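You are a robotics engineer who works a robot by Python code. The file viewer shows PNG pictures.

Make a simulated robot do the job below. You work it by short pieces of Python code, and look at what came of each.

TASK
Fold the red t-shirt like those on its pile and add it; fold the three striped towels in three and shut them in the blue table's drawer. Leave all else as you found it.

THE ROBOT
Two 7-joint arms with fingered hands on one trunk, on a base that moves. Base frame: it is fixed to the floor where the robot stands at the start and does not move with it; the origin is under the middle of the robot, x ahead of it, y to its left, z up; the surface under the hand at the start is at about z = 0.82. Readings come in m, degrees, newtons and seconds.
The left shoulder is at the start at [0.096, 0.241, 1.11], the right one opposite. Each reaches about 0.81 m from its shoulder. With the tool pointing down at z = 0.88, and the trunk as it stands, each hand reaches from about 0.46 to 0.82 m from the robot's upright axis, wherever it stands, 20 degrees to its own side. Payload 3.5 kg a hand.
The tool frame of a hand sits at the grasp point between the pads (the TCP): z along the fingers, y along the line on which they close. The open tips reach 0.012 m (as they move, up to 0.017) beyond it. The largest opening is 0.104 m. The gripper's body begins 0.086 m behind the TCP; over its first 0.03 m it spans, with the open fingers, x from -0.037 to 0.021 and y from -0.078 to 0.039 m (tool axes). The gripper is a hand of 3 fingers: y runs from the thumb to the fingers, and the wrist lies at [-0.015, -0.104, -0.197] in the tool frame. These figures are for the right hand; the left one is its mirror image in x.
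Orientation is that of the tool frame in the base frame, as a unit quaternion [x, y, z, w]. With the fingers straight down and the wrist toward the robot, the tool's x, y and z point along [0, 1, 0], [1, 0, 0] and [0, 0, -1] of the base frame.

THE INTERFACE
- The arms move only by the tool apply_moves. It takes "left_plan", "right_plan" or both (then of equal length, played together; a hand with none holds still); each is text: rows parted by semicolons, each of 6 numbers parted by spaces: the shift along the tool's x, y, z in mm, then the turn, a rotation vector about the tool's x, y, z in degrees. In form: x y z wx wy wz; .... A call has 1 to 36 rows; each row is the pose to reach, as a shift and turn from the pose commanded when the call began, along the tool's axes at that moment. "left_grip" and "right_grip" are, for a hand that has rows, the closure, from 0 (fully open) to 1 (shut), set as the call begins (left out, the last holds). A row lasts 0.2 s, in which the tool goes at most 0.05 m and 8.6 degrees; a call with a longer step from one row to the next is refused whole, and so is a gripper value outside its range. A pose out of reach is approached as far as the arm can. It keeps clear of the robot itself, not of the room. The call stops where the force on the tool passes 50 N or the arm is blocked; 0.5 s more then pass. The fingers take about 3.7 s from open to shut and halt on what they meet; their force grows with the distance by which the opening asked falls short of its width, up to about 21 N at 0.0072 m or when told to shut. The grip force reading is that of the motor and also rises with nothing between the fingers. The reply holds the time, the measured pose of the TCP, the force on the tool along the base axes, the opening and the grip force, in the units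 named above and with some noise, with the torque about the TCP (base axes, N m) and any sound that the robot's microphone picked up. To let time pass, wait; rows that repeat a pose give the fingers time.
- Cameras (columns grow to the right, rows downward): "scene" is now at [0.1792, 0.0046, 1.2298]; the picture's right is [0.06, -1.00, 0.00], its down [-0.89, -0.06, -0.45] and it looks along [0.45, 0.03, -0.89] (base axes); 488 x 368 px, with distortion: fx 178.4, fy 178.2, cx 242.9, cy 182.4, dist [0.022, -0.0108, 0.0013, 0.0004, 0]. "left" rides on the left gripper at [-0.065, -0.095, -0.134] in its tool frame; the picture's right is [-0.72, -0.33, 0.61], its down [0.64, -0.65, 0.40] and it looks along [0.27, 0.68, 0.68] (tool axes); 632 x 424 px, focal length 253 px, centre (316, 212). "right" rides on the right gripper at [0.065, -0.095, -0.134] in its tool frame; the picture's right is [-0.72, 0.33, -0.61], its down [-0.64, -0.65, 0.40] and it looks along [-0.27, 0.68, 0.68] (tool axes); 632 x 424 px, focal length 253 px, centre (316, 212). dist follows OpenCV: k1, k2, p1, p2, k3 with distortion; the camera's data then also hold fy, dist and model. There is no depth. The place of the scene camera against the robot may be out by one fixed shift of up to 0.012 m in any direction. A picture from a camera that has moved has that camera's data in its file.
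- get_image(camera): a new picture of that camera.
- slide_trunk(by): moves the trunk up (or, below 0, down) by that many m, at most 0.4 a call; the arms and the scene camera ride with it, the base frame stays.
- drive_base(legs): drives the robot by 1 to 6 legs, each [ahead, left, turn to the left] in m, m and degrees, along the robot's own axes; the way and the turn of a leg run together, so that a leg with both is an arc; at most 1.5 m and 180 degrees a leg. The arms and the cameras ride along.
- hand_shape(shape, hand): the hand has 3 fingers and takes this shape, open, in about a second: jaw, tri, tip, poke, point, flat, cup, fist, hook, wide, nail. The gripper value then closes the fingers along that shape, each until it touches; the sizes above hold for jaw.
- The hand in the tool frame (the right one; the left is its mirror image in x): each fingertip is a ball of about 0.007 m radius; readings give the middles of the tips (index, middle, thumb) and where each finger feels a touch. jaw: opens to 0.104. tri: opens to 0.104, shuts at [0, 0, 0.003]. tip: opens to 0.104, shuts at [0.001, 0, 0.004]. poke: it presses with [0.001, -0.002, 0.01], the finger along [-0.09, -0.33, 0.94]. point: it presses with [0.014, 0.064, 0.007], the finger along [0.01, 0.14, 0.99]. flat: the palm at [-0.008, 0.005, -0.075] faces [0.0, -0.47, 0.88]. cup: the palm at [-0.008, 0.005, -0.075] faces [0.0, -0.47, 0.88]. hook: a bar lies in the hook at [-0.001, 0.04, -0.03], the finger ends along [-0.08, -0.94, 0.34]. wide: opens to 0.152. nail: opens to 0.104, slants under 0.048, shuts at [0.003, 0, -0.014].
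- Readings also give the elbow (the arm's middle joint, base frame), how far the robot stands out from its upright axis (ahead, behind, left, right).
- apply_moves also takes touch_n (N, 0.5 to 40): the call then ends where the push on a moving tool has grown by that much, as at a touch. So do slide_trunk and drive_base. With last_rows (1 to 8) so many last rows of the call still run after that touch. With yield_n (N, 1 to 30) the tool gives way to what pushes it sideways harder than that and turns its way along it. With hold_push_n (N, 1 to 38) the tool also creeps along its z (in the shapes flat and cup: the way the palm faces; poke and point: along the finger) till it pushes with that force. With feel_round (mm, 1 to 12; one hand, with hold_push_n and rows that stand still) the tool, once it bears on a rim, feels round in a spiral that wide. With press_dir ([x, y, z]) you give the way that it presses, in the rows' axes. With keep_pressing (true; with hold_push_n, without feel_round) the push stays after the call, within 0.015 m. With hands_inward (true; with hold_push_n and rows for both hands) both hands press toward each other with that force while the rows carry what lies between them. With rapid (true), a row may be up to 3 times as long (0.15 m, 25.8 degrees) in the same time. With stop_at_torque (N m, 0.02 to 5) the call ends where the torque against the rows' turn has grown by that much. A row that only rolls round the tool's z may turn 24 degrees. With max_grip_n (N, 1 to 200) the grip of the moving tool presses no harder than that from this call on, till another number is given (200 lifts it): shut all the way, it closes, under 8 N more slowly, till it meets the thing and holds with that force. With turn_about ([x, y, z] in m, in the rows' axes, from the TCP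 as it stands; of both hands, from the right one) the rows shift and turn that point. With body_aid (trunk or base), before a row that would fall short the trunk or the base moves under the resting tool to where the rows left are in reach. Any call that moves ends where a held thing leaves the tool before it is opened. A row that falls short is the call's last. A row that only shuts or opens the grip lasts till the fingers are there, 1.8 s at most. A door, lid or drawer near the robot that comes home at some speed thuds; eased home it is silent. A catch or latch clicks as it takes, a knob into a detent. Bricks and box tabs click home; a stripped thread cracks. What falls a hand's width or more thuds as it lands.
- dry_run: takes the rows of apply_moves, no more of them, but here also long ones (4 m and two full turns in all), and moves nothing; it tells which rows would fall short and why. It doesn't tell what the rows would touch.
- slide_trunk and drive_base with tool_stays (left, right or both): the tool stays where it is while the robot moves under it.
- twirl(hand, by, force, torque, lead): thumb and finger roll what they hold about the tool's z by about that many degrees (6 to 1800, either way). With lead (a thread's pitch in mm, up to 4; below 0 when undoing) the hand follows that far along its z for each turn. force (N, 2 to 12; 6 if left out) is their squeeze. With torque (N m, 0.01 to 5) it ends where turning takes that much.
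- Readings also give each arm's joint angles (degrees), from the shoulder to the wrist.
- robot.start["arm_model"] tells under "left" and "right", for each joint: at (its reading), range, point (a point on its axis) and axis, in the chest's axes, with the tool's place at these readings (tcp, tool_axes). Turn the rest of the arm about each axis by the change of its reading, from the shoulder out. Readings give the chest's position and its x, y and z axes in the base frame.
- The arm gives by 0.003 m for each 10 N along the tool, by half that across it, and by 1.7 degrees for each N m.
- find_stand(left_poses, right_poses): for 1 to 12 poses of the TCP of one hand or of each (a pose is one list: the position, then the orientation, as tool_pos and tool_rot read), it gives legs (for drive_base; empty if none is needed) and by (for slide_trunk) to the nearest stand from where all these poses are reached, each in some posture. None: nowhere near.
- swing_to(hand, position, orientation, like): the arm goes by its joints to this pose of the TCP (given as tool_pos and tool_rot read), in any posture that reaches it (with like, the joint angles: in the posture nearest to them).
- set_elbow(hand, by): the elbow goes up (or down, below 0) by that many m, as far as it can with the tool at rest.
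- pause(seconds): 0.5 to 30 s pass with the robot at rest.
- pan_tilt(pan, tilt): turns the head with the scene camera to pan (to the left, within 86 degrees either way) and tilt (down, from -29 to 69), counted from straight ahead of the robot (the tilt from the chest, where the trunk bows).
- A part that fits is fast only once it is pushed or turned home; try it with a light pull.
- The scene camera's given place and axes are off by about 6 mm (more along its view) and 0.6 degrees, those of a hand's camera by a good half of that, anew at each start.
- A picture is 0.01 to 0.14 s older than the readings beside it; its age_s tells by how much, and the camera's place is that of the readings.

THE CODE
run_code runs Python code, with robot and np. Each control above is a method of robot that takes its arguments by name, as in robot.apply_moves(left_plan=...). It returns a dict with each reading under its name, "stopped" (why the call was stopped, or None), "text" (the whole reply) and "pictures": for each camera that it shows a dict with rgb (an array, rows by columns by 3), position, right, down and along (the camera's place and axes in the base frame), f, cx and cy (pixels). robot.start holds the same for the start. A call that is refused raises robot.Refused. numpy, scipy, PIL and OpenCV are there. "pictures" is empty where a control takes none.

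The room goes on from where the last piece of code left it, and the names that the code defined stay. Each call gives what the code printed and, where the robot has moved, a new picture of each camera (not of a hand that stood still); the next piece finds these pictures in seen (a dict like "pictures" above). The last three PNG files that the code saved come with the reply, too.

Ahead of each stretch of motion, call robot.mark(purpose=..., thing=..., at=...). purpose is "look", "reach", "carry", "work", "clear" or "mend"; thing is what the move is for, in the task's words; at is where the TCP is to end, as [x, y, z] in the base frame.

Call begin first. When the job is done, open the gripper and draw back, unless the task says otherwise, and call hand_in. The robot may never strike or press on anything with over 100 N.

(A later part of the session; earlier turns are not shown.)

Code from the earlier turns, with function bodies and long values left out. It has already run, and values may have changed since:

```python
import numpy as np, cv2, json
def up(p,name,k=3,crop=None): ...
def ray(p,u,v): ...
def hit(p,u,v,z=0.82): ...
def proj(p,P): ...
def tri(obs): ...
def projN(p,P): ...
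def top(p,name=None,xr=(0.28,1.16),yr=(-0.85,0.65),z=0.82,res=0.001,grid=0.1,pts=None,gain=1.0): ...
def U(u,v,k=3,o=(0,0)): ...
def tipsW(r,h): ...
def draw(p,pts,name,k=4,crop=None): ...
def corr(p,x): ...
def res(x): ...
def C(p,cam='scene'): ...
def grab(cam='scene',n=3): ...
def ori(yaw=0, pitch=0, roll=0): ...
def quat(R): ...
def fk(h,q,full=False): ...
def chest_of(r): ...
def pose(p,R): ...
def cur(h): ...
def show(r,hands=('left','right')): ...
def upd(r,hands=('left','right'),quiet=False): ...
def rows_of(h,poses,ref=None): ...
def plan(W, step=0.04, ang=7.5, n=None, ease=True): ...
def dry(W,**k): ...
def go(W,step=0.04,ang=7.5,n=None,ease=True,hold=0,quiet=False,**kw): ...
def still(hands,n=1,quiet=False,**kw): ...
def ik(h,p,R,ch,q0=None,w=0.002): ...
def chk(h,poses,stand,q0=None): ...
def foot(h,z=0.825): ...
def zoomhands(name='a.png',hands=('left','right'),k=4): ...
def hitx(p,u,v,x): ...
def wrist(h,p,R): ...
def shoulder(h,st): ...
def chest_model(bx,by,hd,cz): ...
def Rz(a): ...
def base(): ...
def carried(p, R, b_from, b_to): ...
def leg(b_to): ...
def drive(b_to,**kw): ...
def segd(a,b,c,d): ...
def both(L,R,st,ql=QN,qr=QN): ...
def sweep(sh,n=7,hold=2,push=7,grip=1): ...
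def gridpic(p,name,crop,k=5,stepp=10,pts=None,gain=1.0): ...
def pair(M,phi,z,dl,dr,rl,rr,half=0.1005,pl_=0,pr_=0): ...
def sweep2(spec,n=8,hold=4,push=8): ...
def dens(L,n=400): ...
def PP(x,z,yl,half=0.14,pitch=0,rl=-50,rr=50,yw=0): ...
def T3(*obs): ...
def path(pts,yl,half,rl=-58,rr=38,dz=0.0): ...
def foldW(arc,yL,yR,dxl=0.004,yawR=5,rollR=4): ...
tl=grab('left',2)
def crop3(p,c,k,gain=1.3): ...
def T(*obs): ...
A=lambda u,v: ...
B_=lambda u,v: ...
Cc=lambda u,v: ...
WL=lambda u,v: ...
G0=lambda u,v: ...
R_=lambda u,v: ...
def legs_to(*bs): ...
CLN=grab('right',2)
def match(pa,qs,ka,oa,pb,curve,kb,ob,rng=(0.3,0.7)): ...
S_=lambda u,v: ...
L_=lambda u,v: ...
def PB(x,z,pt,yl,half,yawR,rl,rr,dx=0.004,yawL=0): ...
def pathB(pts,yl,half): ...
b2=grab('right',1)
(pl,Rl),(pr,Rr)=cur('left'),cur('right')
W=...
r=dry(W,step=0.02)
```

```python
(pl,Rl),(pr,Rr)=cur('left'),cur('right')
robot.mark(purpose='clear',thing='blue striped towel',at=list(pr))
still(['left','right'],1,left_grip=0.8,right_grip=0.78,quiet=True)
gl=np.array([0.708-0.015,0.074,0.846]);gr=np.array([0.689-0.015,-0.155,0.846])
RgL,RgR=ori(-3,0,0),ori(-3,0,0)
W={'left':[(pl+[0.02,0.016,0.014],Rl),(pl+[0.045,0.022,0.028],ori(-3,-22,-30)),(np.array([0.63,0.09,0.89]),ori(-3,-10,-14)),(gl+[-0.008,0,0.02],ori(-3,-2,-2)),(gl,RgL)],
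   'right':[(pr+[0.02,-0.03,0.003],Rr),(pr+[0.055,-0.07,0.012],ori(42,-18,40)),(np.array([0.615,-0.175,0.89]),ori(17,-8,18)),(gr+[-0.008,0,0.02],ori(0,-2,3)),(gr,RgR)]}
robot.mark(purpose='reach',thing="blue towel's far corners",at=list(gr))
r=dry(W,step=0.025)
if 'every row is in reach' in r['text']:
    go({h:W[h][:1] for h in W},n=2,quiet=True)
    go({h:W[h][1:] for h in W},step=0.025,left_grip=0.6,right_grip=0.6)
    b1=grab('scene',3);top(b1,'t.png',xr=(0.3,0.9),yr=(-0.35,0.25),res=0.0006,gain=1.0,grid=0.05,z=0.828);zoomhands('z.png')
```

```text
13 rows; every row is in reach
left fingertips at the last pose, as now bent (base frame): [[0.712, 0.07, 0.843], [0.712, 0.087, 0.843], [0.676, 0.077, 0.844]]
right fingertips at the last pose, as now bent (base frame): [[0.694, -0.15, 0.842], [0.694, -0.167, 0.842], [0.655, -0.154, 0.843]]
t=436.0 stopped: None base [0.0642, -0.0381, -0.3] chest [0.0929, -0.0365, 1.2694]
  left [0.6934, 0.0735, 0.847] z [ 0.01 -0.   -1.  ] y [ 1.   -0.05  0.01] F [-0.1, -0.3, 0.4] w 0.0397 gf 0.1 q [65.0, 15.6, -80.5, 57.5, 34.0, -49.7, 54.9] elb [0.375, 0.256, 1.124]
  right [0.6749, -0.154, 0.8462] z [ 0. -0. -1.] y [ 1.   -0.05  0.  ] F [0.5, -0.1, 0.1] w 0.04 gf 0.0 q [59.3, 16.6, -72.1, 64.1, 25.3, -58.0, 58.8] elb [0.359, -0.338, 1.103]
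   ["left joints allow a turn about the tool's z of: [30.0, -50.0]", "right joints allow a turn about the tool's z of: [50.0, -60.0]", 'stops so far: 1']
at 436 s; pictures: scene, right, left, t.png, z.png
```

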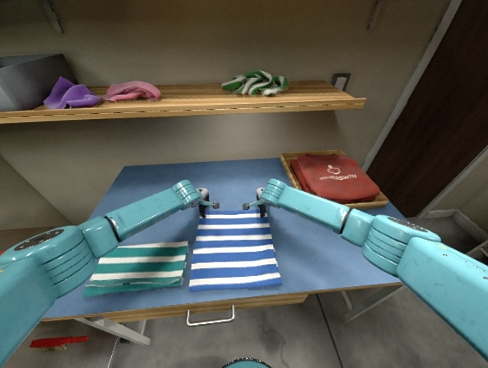

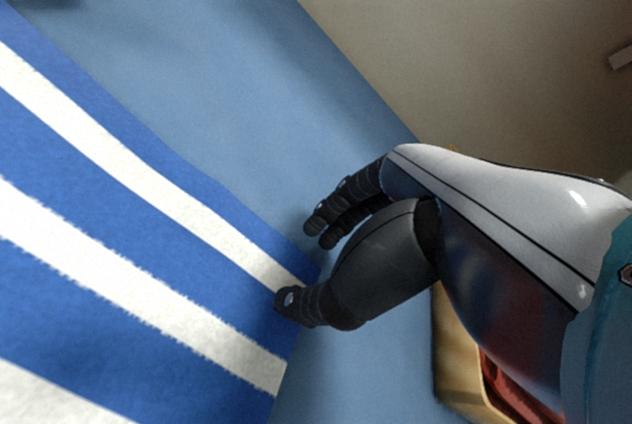

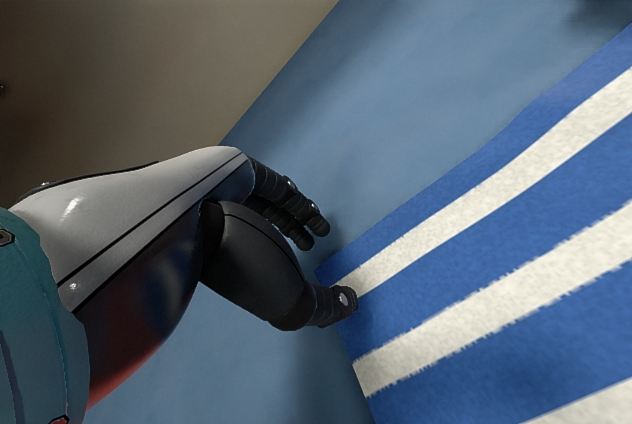

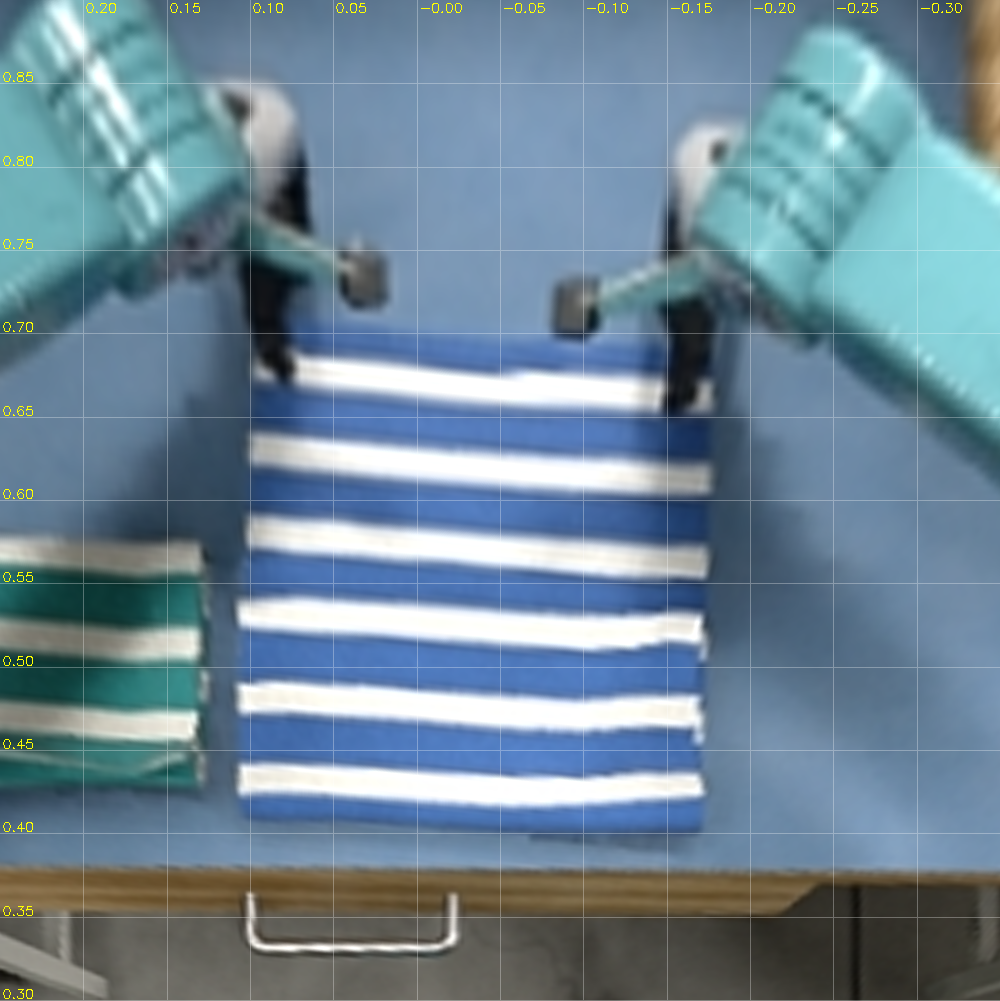

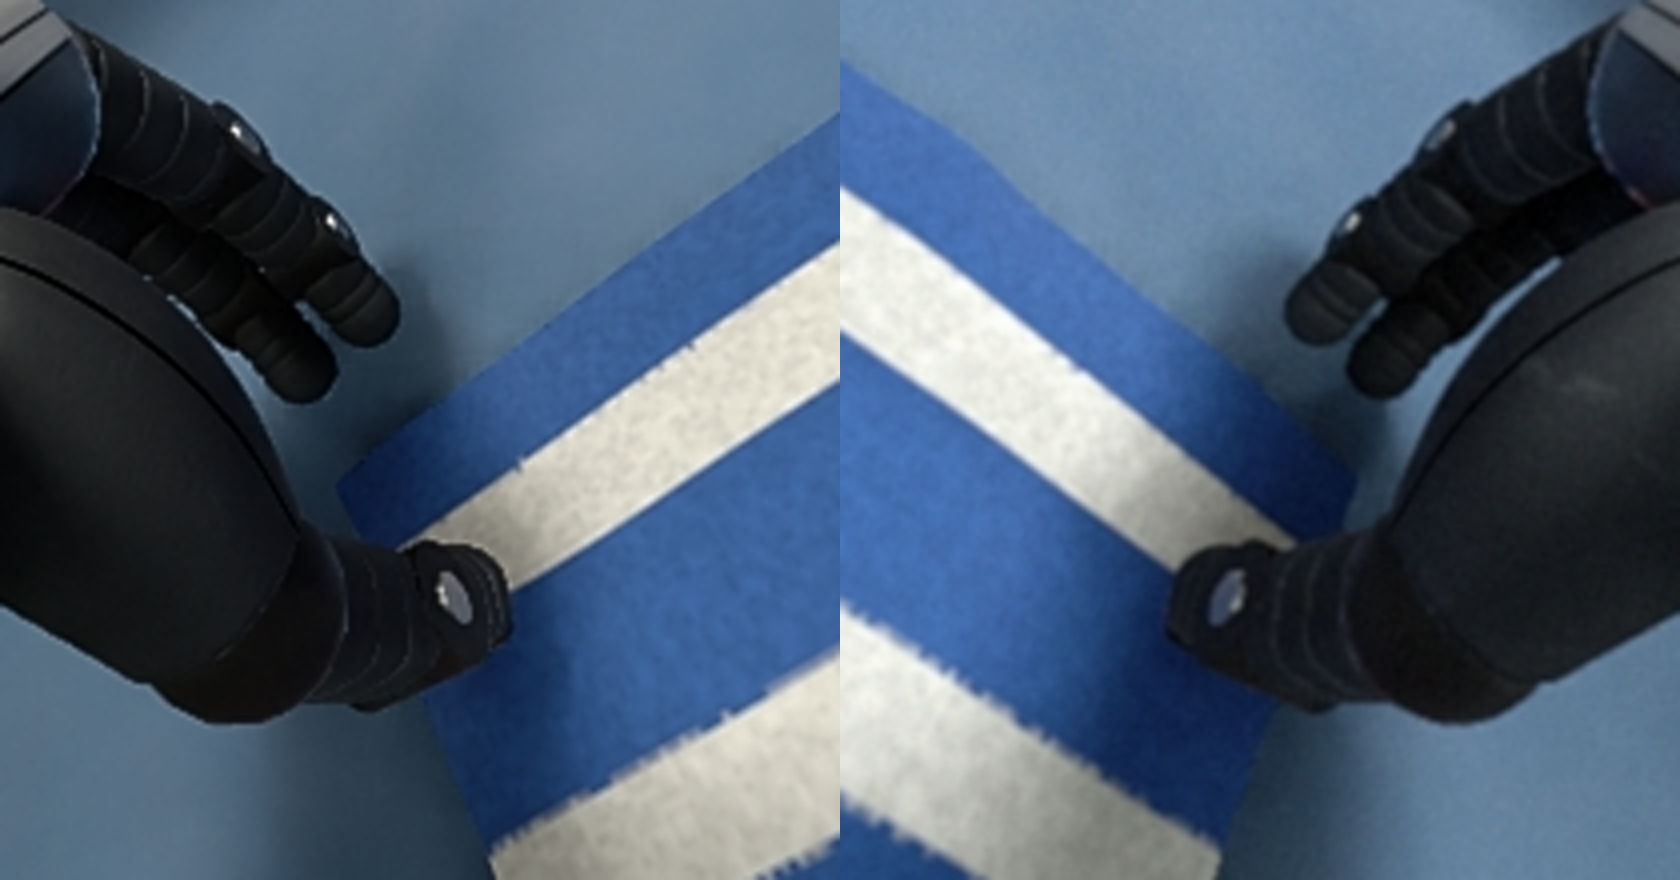

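```python
pl_=grab('left',1);pr_=grab('right',1)
cl=hit(pl_,*U(338,480,4,(230,150)),0.825);cr=hit(pr_,*U(1358-840,480,4,(192,150)),0.825)
print(cl,cr)
(pl,Rl),(pr,Rr)=cur('left'),cur('right')
gl=np.array([cl[0]-0.016,cl[1]-0.021,0.836]);gr=np.array([cr[0]-0.014,cr[1]+0.022,0.836])
if np.linalg.norm(gl-pl)<0.02 and np.linalg.norm(gr-pr)<0.02:
    go({'left':[(gl,Rl)],'right':[(gr,Rr)]},n=2,quiet=True)
    robot.mark(purpose='work',thing="blue towel's far corners (pinch)",at=list(gr))
    still(['left','right'],3,hold_push_n=7,quiet=True)
    sweep({'left':-18,'right':-18},n=7,hold=3,push=7)
    zoomhands('z.png')
```

```text
[0.7129 0.0952 0.825 ] [ 0.6916 -0.1782  0.825 ]
t=440.3 stopped: None base [0.0642, -0.0381, -0.3] chest [0.0915, -0.0363, 1.2695]
  left [0.6791, 0.0746, 0.8331] z [ 0.01 -0.   -1.  ] y [ 1.   -0.05  0.01] F [-0.6, -1.2, 8.2] w 0.0027 gf 20.2 q [62.5, 17.0, -80.4, 60.5, 30.8, -49.6, 57.5] elb [0.367, 0.264, 1.114]
  right [0.6594, -0.1531, 0.8344] z [ 0.  0. -1.] y [ 1.   -0.04  0.  ] F [0.5, 2.0, 6.3] w 0.0 gf 21.3 q [56.8, 17.9, -72.0, 67.3, 22.9, -58.2, 60.7] elb [0.35, -0.345, 1.093]
   ['left_mean force: [1.55, -1.26, 7.8]', 'right_mean force: [1.12, 2.18, 6.97]', "left joints allow a turn about the tool's z of: [30.0, -50.0]", "right joints allow a turn about the tool's z of: [60.0, -40.0]", 'stops so far: 1']
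[[[-0.0025, 0.0073, 0.0036], [0.0113, 0.0031, 0.0045], [0.0002, -0.0092, 0.002]], [[0.0025, 0.005, 0.0034], [-0.0129, 0.0037, 0.0049], [-0.0016, -0.0114, 0.0029]]]
at 440 s; pictures: scene, right, left, z.png
```

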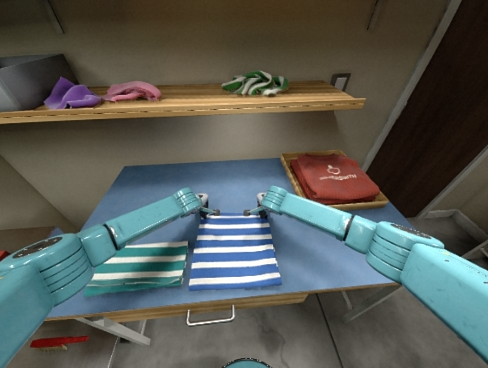

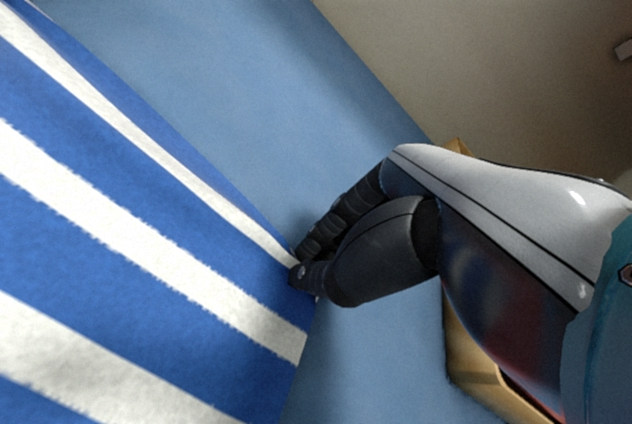

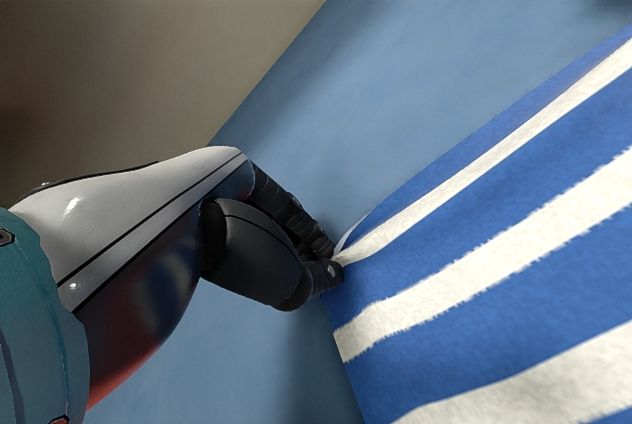

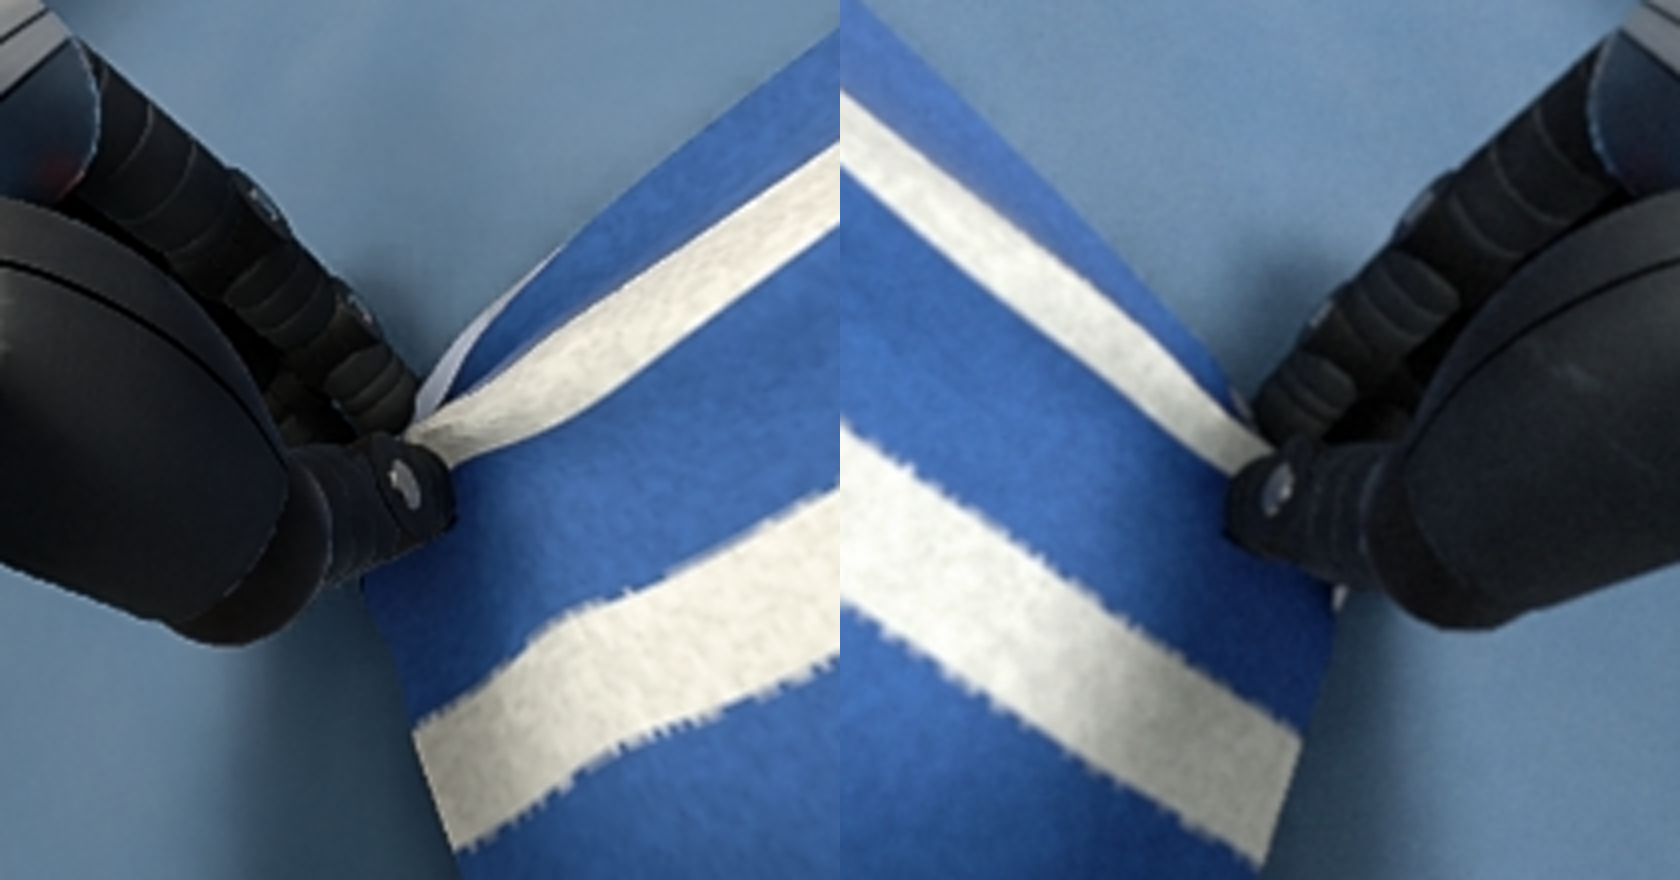

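```python
(pl,Rl),(pr,Rr)=cur('left'),cur('right')
def arcW(endL,endR,cL,cR,yawL=0,yawR=0,zend=0.854,rise=0.10):
    W={'left':[],'right':[]}
    for h,e,c,yw in (('left',endL,cL,yawL),('right',endR,cR,yawR)):
        p=cur(h)[0]
        for f,pt in ((0.2,3),(0.42,10),(0.65,17),(0.85,22),(1,25)):
            a=f*np.pi*0.92;x=c+(p[0]-c)*np.cos(a)*(0.95 if f<1 else 1) if a<np.pi/2 else c+(e[0]-c)*np.cos(a)/np.cos(np.pi*0.92)*(0.95 if f<1 else 1)
            z=0.832+rise*np.sin(a)*0.92 if f<1 else zend
            W[h].append((np.array([x,p[1]+(e[1]-p[1])*f,z]),ori(yw,pt,0)))
    return W
W=arcW((0.458,0.083),(0.451,-0.1455),0.556,0.544,-3,-3)
print([np.round(a,3) for a,b in W['left']])
robot.mark(purpose='work',thing='blue striped towel (fold the last third)',at=list(W['right'][-1][0]))
r=dry(W,step=0.022)
if 'every row is in reach' in r['text']:
    go(W,step=0.022)
    b1=grab('scene',3);top(b1,'t.png',xr=(0.3,0.75),yr=(-0.3,0.25),res=0.0005,gain=1.0,grid=0.05,z=0.836);zoomhands('z.png')
```

```text
[array([0.654, 0.076, 0.882]), array([0.597, 0.078, 0.918]), array([0.527, 0.08 , 0.92 ]), array([0.482, 0.082, 0.89 ]), array([0.458, 0.083, 0.854])]
15 rows; every row is in reach
left fingertips at the last pose, as now bent (base frame): [[0.465, 0.08, 0.852], [0.463, 0.094, 0.85], [0.45, 0.084, 0.847]]
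right fingertips at the last pose, as now bent (base frame): [[0.457, -0.145, 0.849], [0.456, -0.16, 0.848], [0.442, -0.148, 0.843]]
t=444.0 stopped: None base [0.0642, -0.0382, -0.3] chest [0.0929, -0.0366, 1.2687]
  left [0.4571, 0.0834, 0.8526] z [ 0.41 -0.02 -0.91] y [ 0.91 -0.05  0.41] F [0.0, -1.0, 1.4] w 0.0 gf 21.1 q [38.7, 40.2, -93.0, 120.4, -29.6, -80.5, 95.4] elb [0.252, 0.376, 1.06]
  right [0.4504, -0.1466, 0.8504] z [ 0.42 -0.03 -0.91] y [ 0.91 -0.05  0.42] F [-1.0, 1.7, 2.6] w 0.0 gf 20.8 q [33.4, 34.5, -88.8, 118.3, -32.3, -87.0, 93.5] elb [0.239, -0.425, 1.035]
   ["left joints allow a turn about the tool's z of: [110.0, -100.0]", "right joints allow a turn about the tool's z of: [80.0, -120.0]", 'stops so far: 1']
at 444 s; pictures: scene, right, left, t.png, z.png
```

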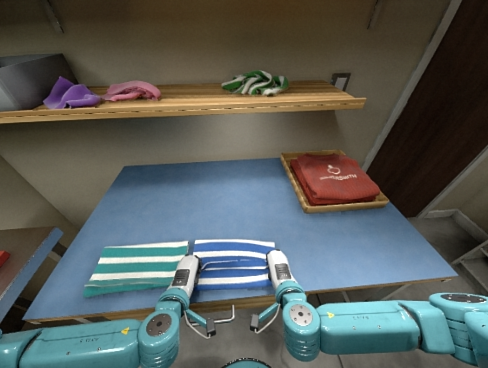

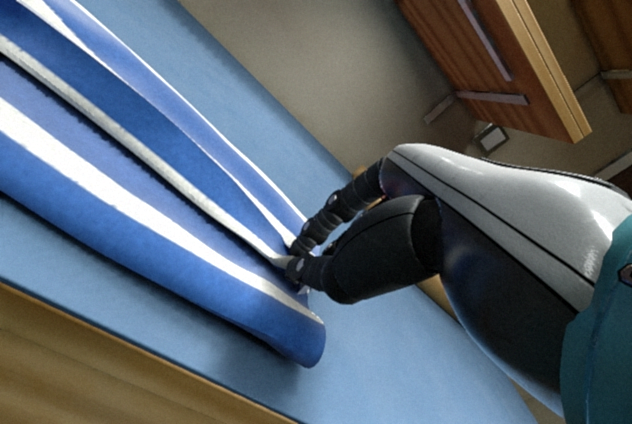

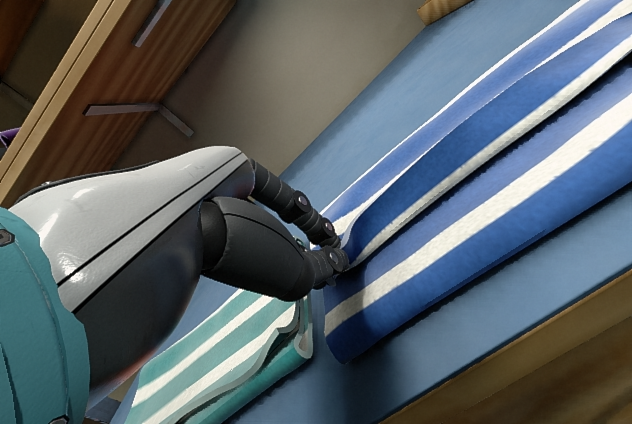

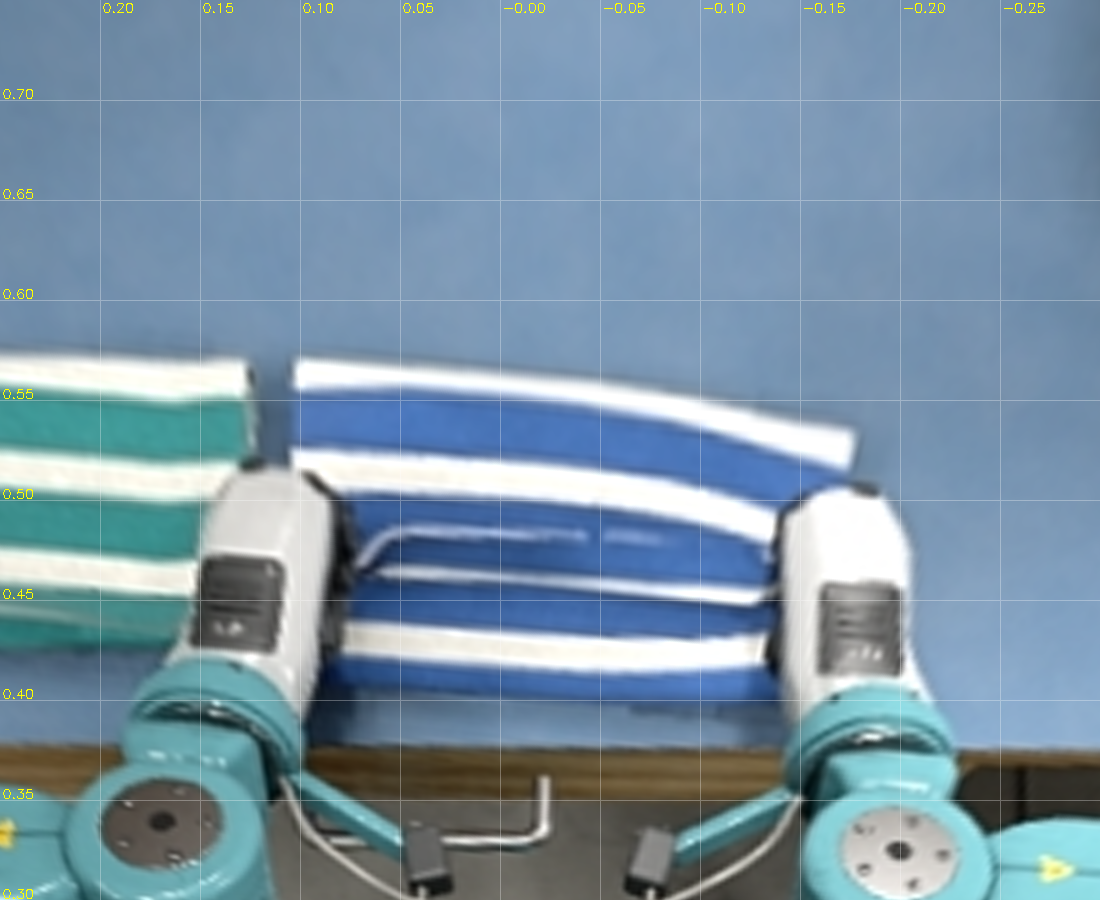

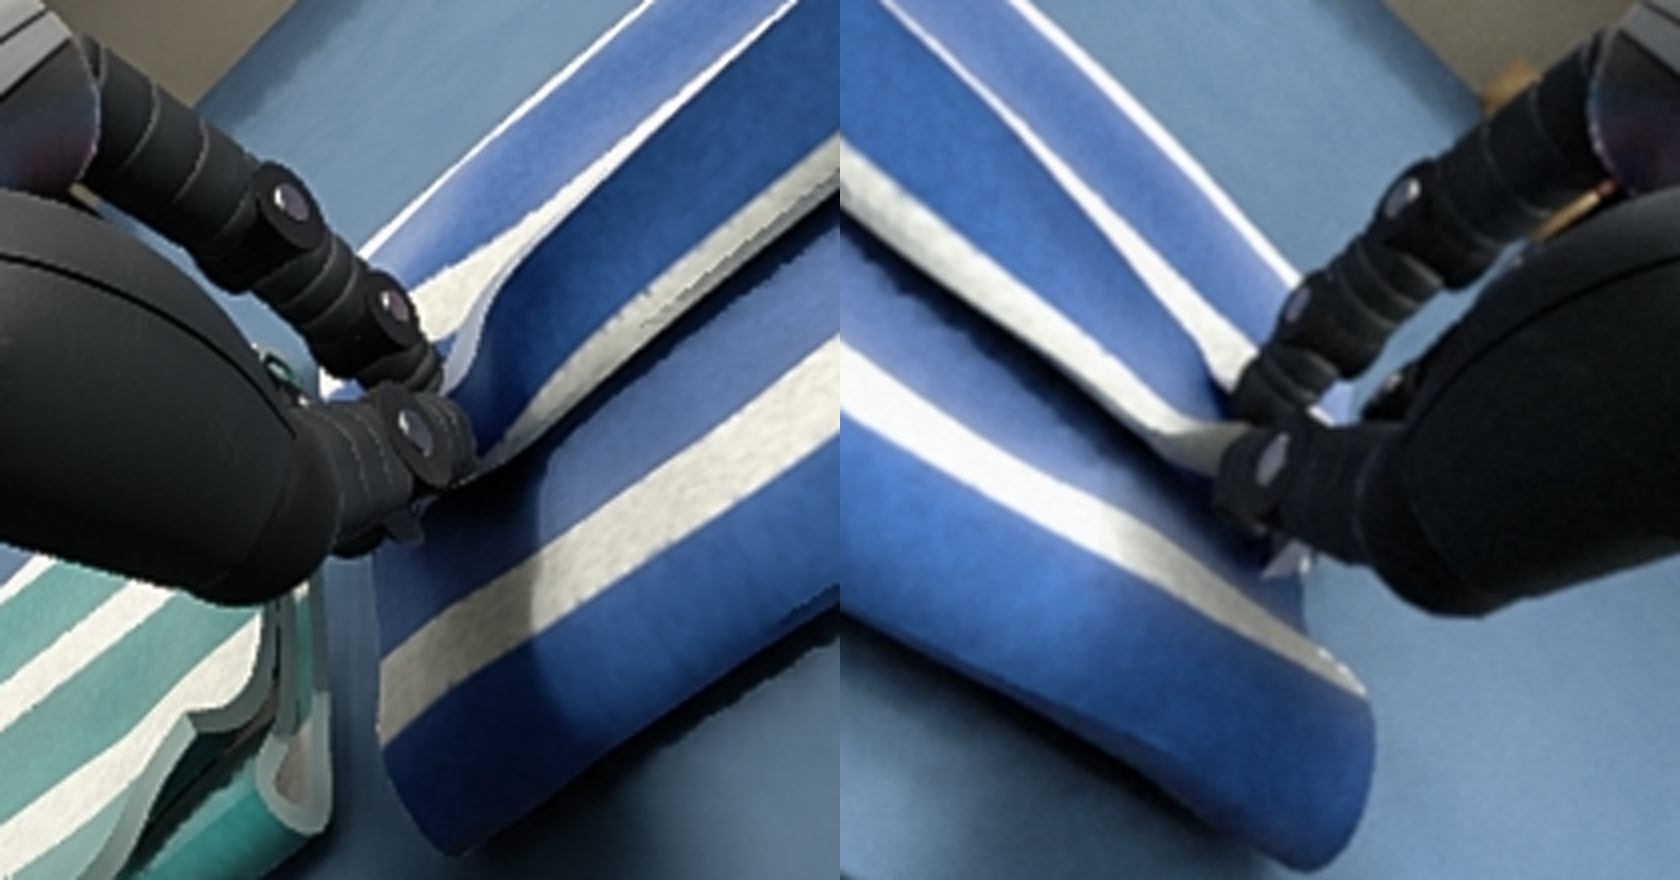

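```python
(pl,Rl),(pr,Rr)=cur('left'),cur('right')
go({'left':[(pl+[-0.016,0,0.003],Rl)],'right':[(pr+[0.006,0,0.003],Rr)]},n=2,quiet=True)
robot.mark(purpose='clear',thing='blue striped towel',at=[0.41,-0.146,0.92])
still(['left','right'],1,left_grip=0.78,right_grip=0.78,quiet=True)
W={'left':[(np.array([0.42,pl[1],0.858]),ori(-3,14,0)),(np.array([0.395,pl[1],0.864]),ori(-3,7,0)),(np.array([0.41,pl[1],0.92]),ori(-3,7,0))],
   'right':[(np.array([0.425,pr[1],0.858]),ori(-3,14,0)),(np.array([0.392,pr[1],0.864]),ori(-3,7,0)),(np.array([0.41,pr[1],0.92]),ori(-3,7,0))]}
r=dry(W,step=0.022)
if 'every row is in reach' in r['text']:
    go(W,step=0.022)
b1=grab('scene',3);top(b1,'t.png',xr=(0.3,0.75),yr=(-0.3,0.45),res=0.0006,gain=1.0,grid=0.05,z=0.838)
```

```text
7 rows; every row is in reach
left fingertips at the last pose, as now bent (base frame): [[0.429, 0.076, 0.918], [0.43, 0.093, 0.918], [0.391, 0.084, 0.915]]
right fingertips at the last pose, as now bent (base frame): [[0.429, -0.141, 0.918], [0.428, -0.158, 0.918], [0.39, -0.145, 0.914]]
t=448.2 stopped: None base [0.0642, -0.0381, -0.3] chest [0.0928, -0.0367, 1.2694]
  left [0.4098, 0.0831, 0.9207] z [ 0.12 -0.   -0.99] y [ 0.99 -0.05  0.12] F [0.1, -0.4, 0.3] w 0.0227 gf 0.0 q [45.8, 41.9, -84.8, 139.4, 0.8, -95.7, 84.2] elb [0.276, 0.383, 1.086]
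  right [0.41, -0.146, 0.9197] z [ 0.13 -0.   -0.99] y [ 0.99 -0.05  0.13] F [0.3, 1.2, -0.1] w 0.0238 gf 0.1 q [38.9, 35.5, -79.0, 137.1, -4.2, -102.4, 82.4] elb [0.263, -0.43, 1.054]
   ["left joints allow a turn about the tool's z of: [310.0, -20.0]", "right joints allow a turn about the tool's z of: [40.0, -320.0]", 'stops so far: 1']
at 448 s; pictures: scene, right, left, t.png
```

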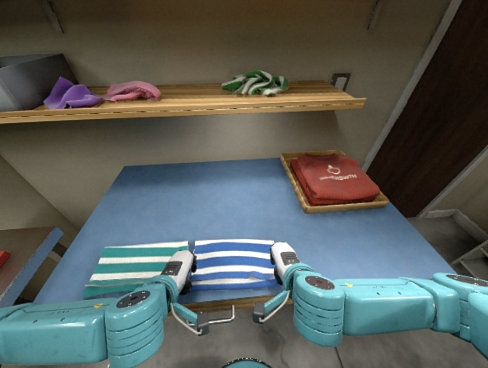

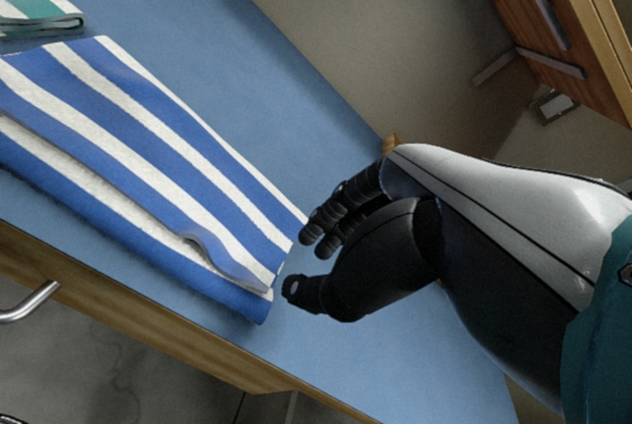

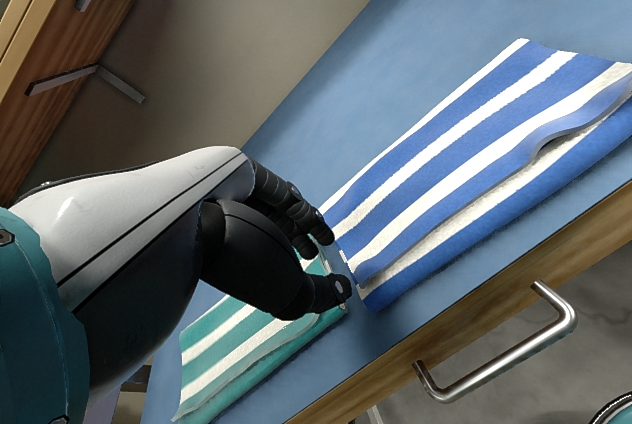

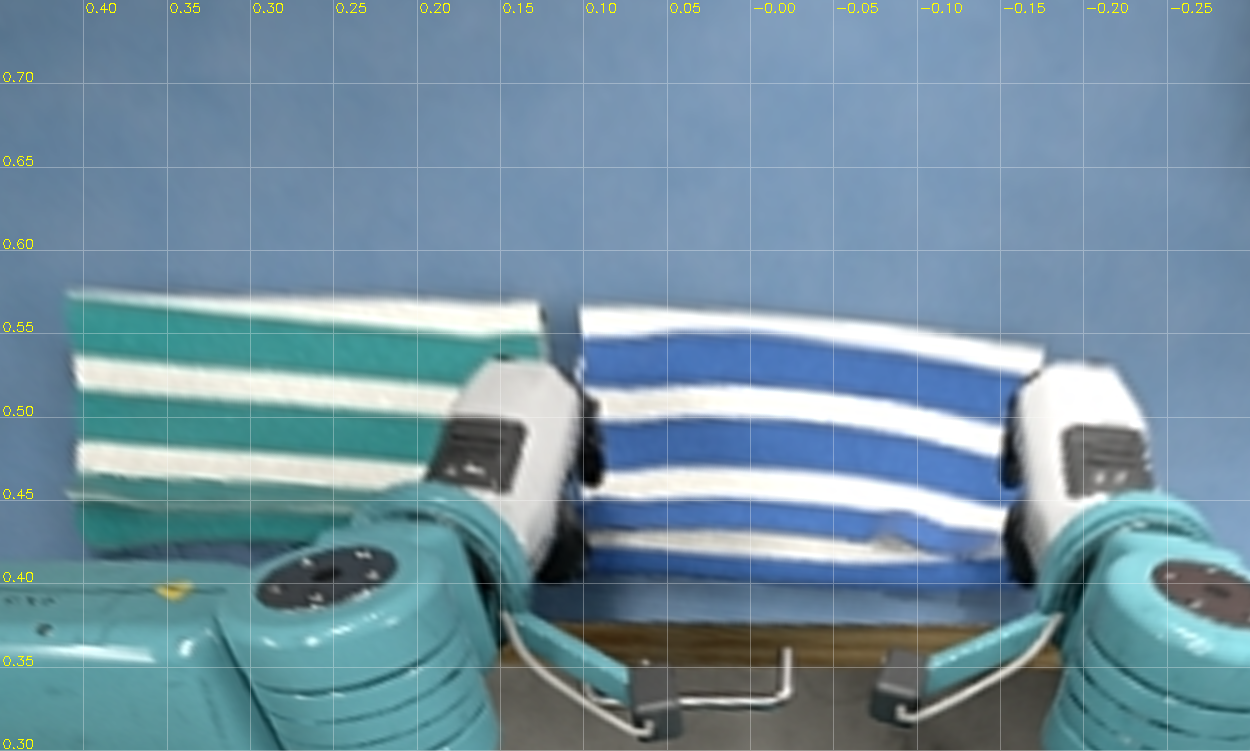

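```python
hl=grab('left',3);hr=grab('right',3);hs=grab('scene',3)
gridpic(hl,'a.png',crop=(390,240,632,424),k=5,gain=1.5,stepp=10);gridpic(hs,'b.png',crop=(170,290,260,340),k=12,gain=1.3)
gridpic(b2 if False else tl,'c.png',crop=(380,300,632,424),k=4,gain=1.5)
```

```text
at 448 s; pictures: a.png, b.png, c.png
```

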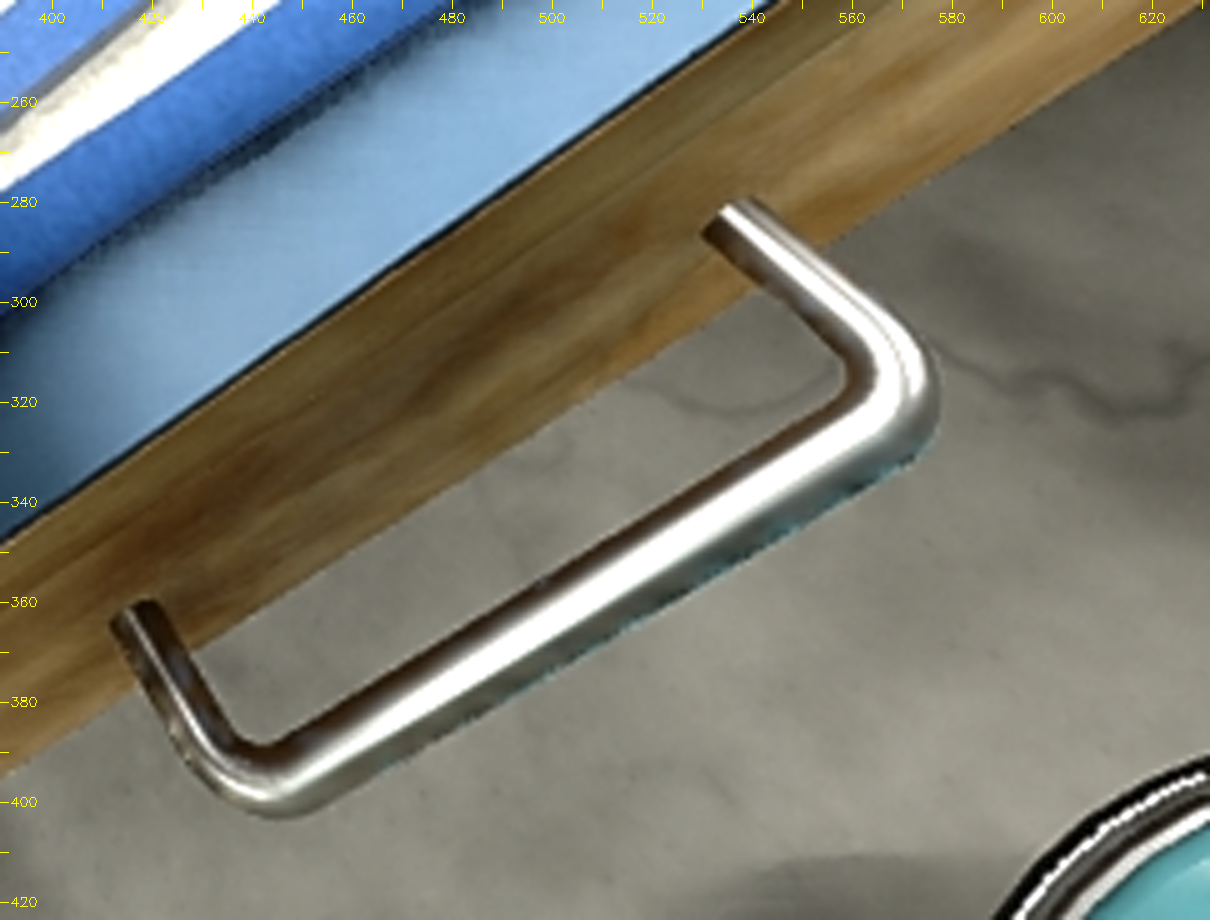

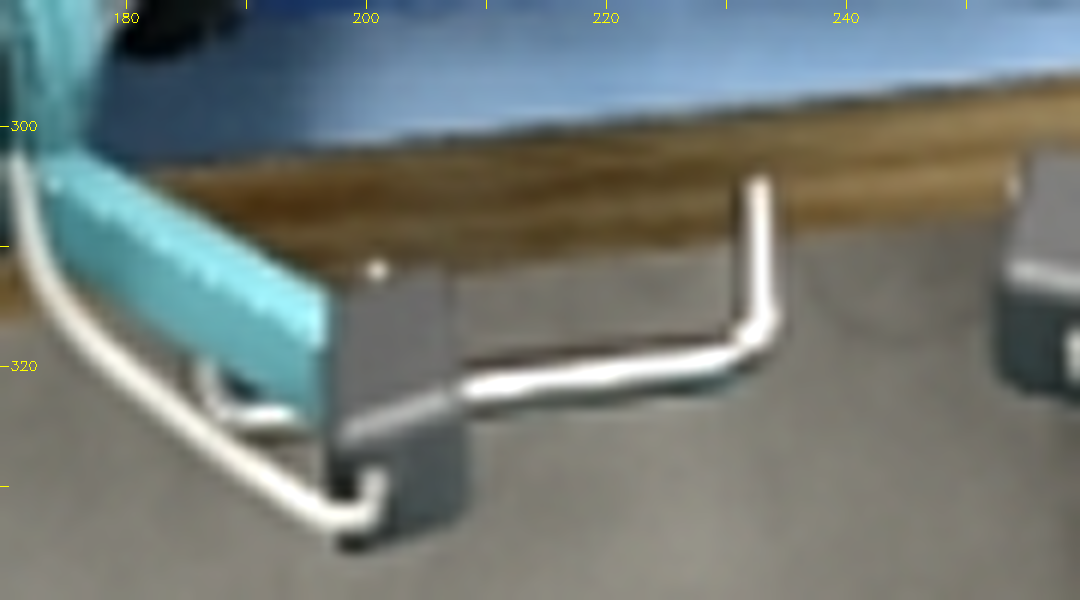

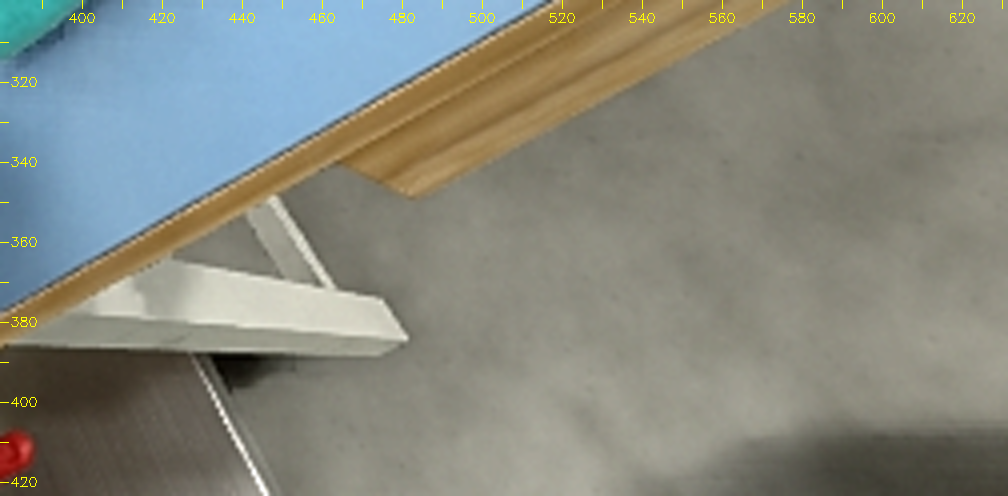

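```python
HL=lambda u,v:(hl,u,v,5,(390,240));HS=lambda u,v:(hs,u,v,12,(170,290));HR=lambda u,v:(hr,u,v,1,(0,0))
rb=T(HL(732,220),HS(760,185),HR(53,284));print('right post base',rb)
rc=T(HL(893,410),HS(758,345));print('right bend',rc)
lc=T(HL(268,778),HS(222,412));print('left bend',lc)
z=rb[0][2]
for nm,(u,v) in [('bar mid',(580,590)),('bar top edge',(560,560)),('bar low edge',(600,625)),('left base',(135,620)),('right base',(732,220))]: print(nm,np.round(hit(hl,*U(u,v,5,(390,240)),z),4))
xf_=rb[0][0]
print('front bottom',np.round(hitx(hl,*U(620,375,5,(390,240)),xf_),3),'front top',np.round(hitx(hl,*U(620,150,5,(390,240)),xf_),3),'table edge',np.round(hit(hl,*U(400,262,5,(390,240)),0.8205),3))
print('right end',np.round(hitx(hr,258,394,xf_),3),'left end',np.round(hitx(tl,*U(412,196,4,(380,300)),xf_),3))
```

```text
right post base (array([ 0.381, -0.019,  0.749]), np.float64(1.7))
right bend (array([ 0.354, -0.016,  0.716]), np.float64(1.5))
left bend (array([0.361, 0.129, 0.684]), np.float64(0.9))
bar mid [0.3489 0.0442 0.749 ]
bar top edge [0.3537 0.0435 0.749 ]
bar low edge [0.3437 0.0455 0.749 ]
left base [0.381  0.1165 0.749 ]
right base [ 0.3813 -0.019   0.749 ]
front bottom [0.381 0.013 0.708] front top [ 0.381 -0.008  0.808] table edge [0.381 0.028 0.82 ]
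right end [ 0.381 -0.254  0.707] left end [0.381 0.355 0.727]
at 448 s; pictures: none, as the robot has not moved
```

```python
st=(-0.26,-0.15,0,1.20)
q=chk('left',[(np.array([x,0.06,0.745]),ori(0,30,0)) for x in (0.352,0.25,0.15,0.05,0.0)],st,[20,15,-20,100,0,-50,30])
ql,qr=q,[20,15,-20,100,0,-50,30]
for x,z,pt,yc in [(0.42,0.835,10,-0.035),(0.42,1.0,10,-0.035),(0.36,0.89,10,-0.08),(0.22,0.74,15,-0.08),(0.2,0.89,10,-0.08),(0.07,0.74,5,-0.08)]:
    ql,qr=both((np.array([x,yc+0.085,z]),ori(0,pt,0)),(np.array([x,yc-0.085,z]),ori(0,pt,0)),st,ql,qr)
up(CLN,'a.png',2)
```

```text
left [0.352 0.06  0.745] err 0.0 [ 18   8 -14  78 -18 -23  31] elb [-0.11  0.13  0.91] wr [0.16 0.08 0.86]
left [0.25  0.06  0.745] err 0.0 [ -1   9 -11 100 -21 -25  31] elb [-0.21  0.13  0.9 ] wr [0.06 0.08 0.86]
left [0.15  0.06  0.745] err 0.0 [-21   7  -8 113 -26 -20  31] elb [-0.31  0.12  0.92] wr [-0.04  0.08  0.86]
left [0.05  0.06  0.745] err 0.0 [-40   0  -3 121 -31  -6  29] elb [-0.4   0.09  0.97] wr [-0.14  0.08  0.86]
left [0.    0.06  0.745] err 0.0 [-49  -4  -1 122 -31   3  28] elb [-0.43  0.07  1.01] wr [-0.19  0.08  0.86]
(-0.26, -0.15, 0, 1.2) L 0.0 [ 43  -2  -2  70  -3 -58   3] [0.01 0.08 0.97] R 0.1 [ 60 -18 -32  36 -16 -52  44] [ 0.05 -0.28  1.04] gap 0.170
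(-0.26, -0.15, 0, 1.2) L 0.0 [ 56  -3  -1  82  -3 -83   2] [0.05 0.08 1.02] R 0.0 [ 68 -18 -27  56 -10 -77  33] [ 0.07 -0.28  1.08] gap 0.170
(-0.26, -0.15, 0, 1.2) L 0.0 [ 35  -6  -7  94  -8 -75   7] [-0.03  0.05  0.94] R 0.0 [ 45  -8 -32  80 -13 -76  34] [ 0.01 -0.33  0.97] gap 0.170
(-0.26, -0.15, 0, 1.2) L 0.0 [ -1  -4 -10 105 -15 -46  12] [-0.21  0.07  0.9 ] R 0.0 [ 15   1 -45  92 -34 -61  53] [-0.13 -0.38  0.9 ] gap 0.170
(-0.26, -0.15, 0, 1.2) L 0.0 [  8  -8 -12 131 -14 -85   3] [-0.16  0.04  0.9 ] R 0.0 [ 22  -4 -42 117 -25 -93  35] [-0.1  -0.35  0.91] gap 0.170
(-0.26, -0.15, 0, 1.2) L 0.0 [-24  -3 -14 127 -17 -54  11] [-0.33  0.07  0.93] R 0.0 [  0   7 -54 113 -36 -77  53] [-0.22 -0.4   0.9 ] gap 0.170
at 448 s; pictures: a.png
```

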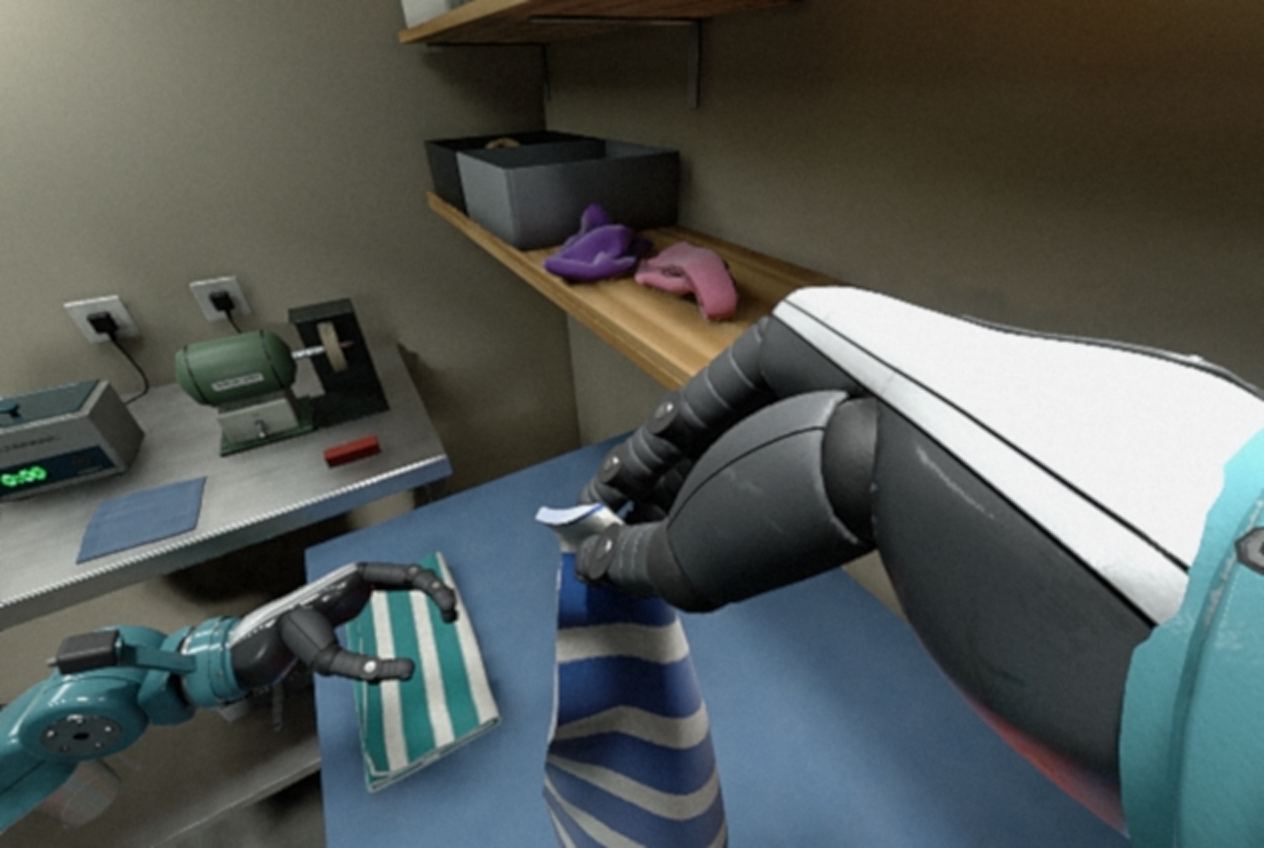

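```python
robot.mark(purpose='reach',thing="the blue table's drawer handle",at=[0.352,0.065,0.745])
r=drive([-0.25,-0.14,0])
if not r['stopped']:
    upd(robot.slide_trunk(by=-0.07),quiet=True)
    Rh=ori(0,30,0);H=np.array([0.349,0.065,0.749])
    W={'left':[(np.array([0.22,0.03,0.84]),ori(0,20,0)),(H-Rh[:,2]*0.05,Rh)],
       'right':[(np.array([0.20,-0.25,0.90]),ori(0,10,0)),(np.array([0.29,-0.22,0.95]),ori(0,12,0))]}
    r=dry(W)
    if 'every row is in reach' in r['text']:
        go(W,left_grip=0.75,right_grip=0.5)
        upd(robot.pan_tilt(pan=18,tilt=50),quiet=True)
        h2=grab('left',3);s2=grab('scene',3);up(h2,'l.png',2);up(s2,'s.png',3)
```

```text
t=450.6 stopped: None base [-0.2506, -0.1371, 0.4] chest [-0.2212, -0.1385, 1.2695]
  left [0.0952, -0.0164, 0.9205] z [ 0.12 -0.   -0.99] y [ 0.99 -0.04  0.12] F [-0.1, -0.5, 0.2] w 0.0227 gf 0.0 q [45.7, 41.9, -84.9, 139.3, 0.7, -95.6, 84.2] elb [-0.04, 0.283, 1.086]
  right [0.0967, -0.2461, 0.9203] z [ 0.13 -0.   -0.99] y [ 0.99 -0.05  0.13] F [-0.8, 1.1, -0.3] w 0.0238 gf 0.0 q [38.9, 35.5, -78.8, 137.2, -3.9, -102.5, 82.3] elb [-0.048, -0.53, 1.054]
   ['stops so far: 1']
8 rows; every row is in reach
left fingertips at the last pose, as now bent (base frame): [[0.343, 0.06, 0.799], [0.342, 0.077, 0.798], [0.309, 0.066, 0.78]]
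right fingertips at the last pose, as now bent (base frame): [[0.309, -0.214, 0.949], [0.308, -0.231, 0.949], [0.271, -0.22, 0.942]]
t=454.3 stopped: None base [-0.251, -0.1372, 0.4] chest [-0.2028, -0.1384, 1.1991]
  left [0.3241, 0.0654, 0.7929] z [ 0.5   0.   -0.87] y [ 0.87 -0.    0.5 ] F [-0.7, -1.1, 1.1] w 0.0246 gf 0.0 q [22.5, 30.3, -40.3, 96.9, -23.7, -42.8, 64.4] elb [-0.094, 0.239, 0.941]
  right [0.2895, -0.2203, 0.9491] z [ 0.21 -0.01 -0.98] y [0.98 0.   0.21] F [0.3, 0.9, -0.3] w 0.0505 gf 0.0 q [43.1, 12.1, -40.7, 113.4, -0.1, -95.7, 42.1] elb [0.0089, -0.423, 0.966]
   ["left joints allow a turn about the tool's z of: [320.0, -90.0]", "right joints allow a turn about the tool's z of: [60.0, -220.0]", 'stops so far: 1']
at 456 s; pictures: scene, right, left, l.png, s.png
```

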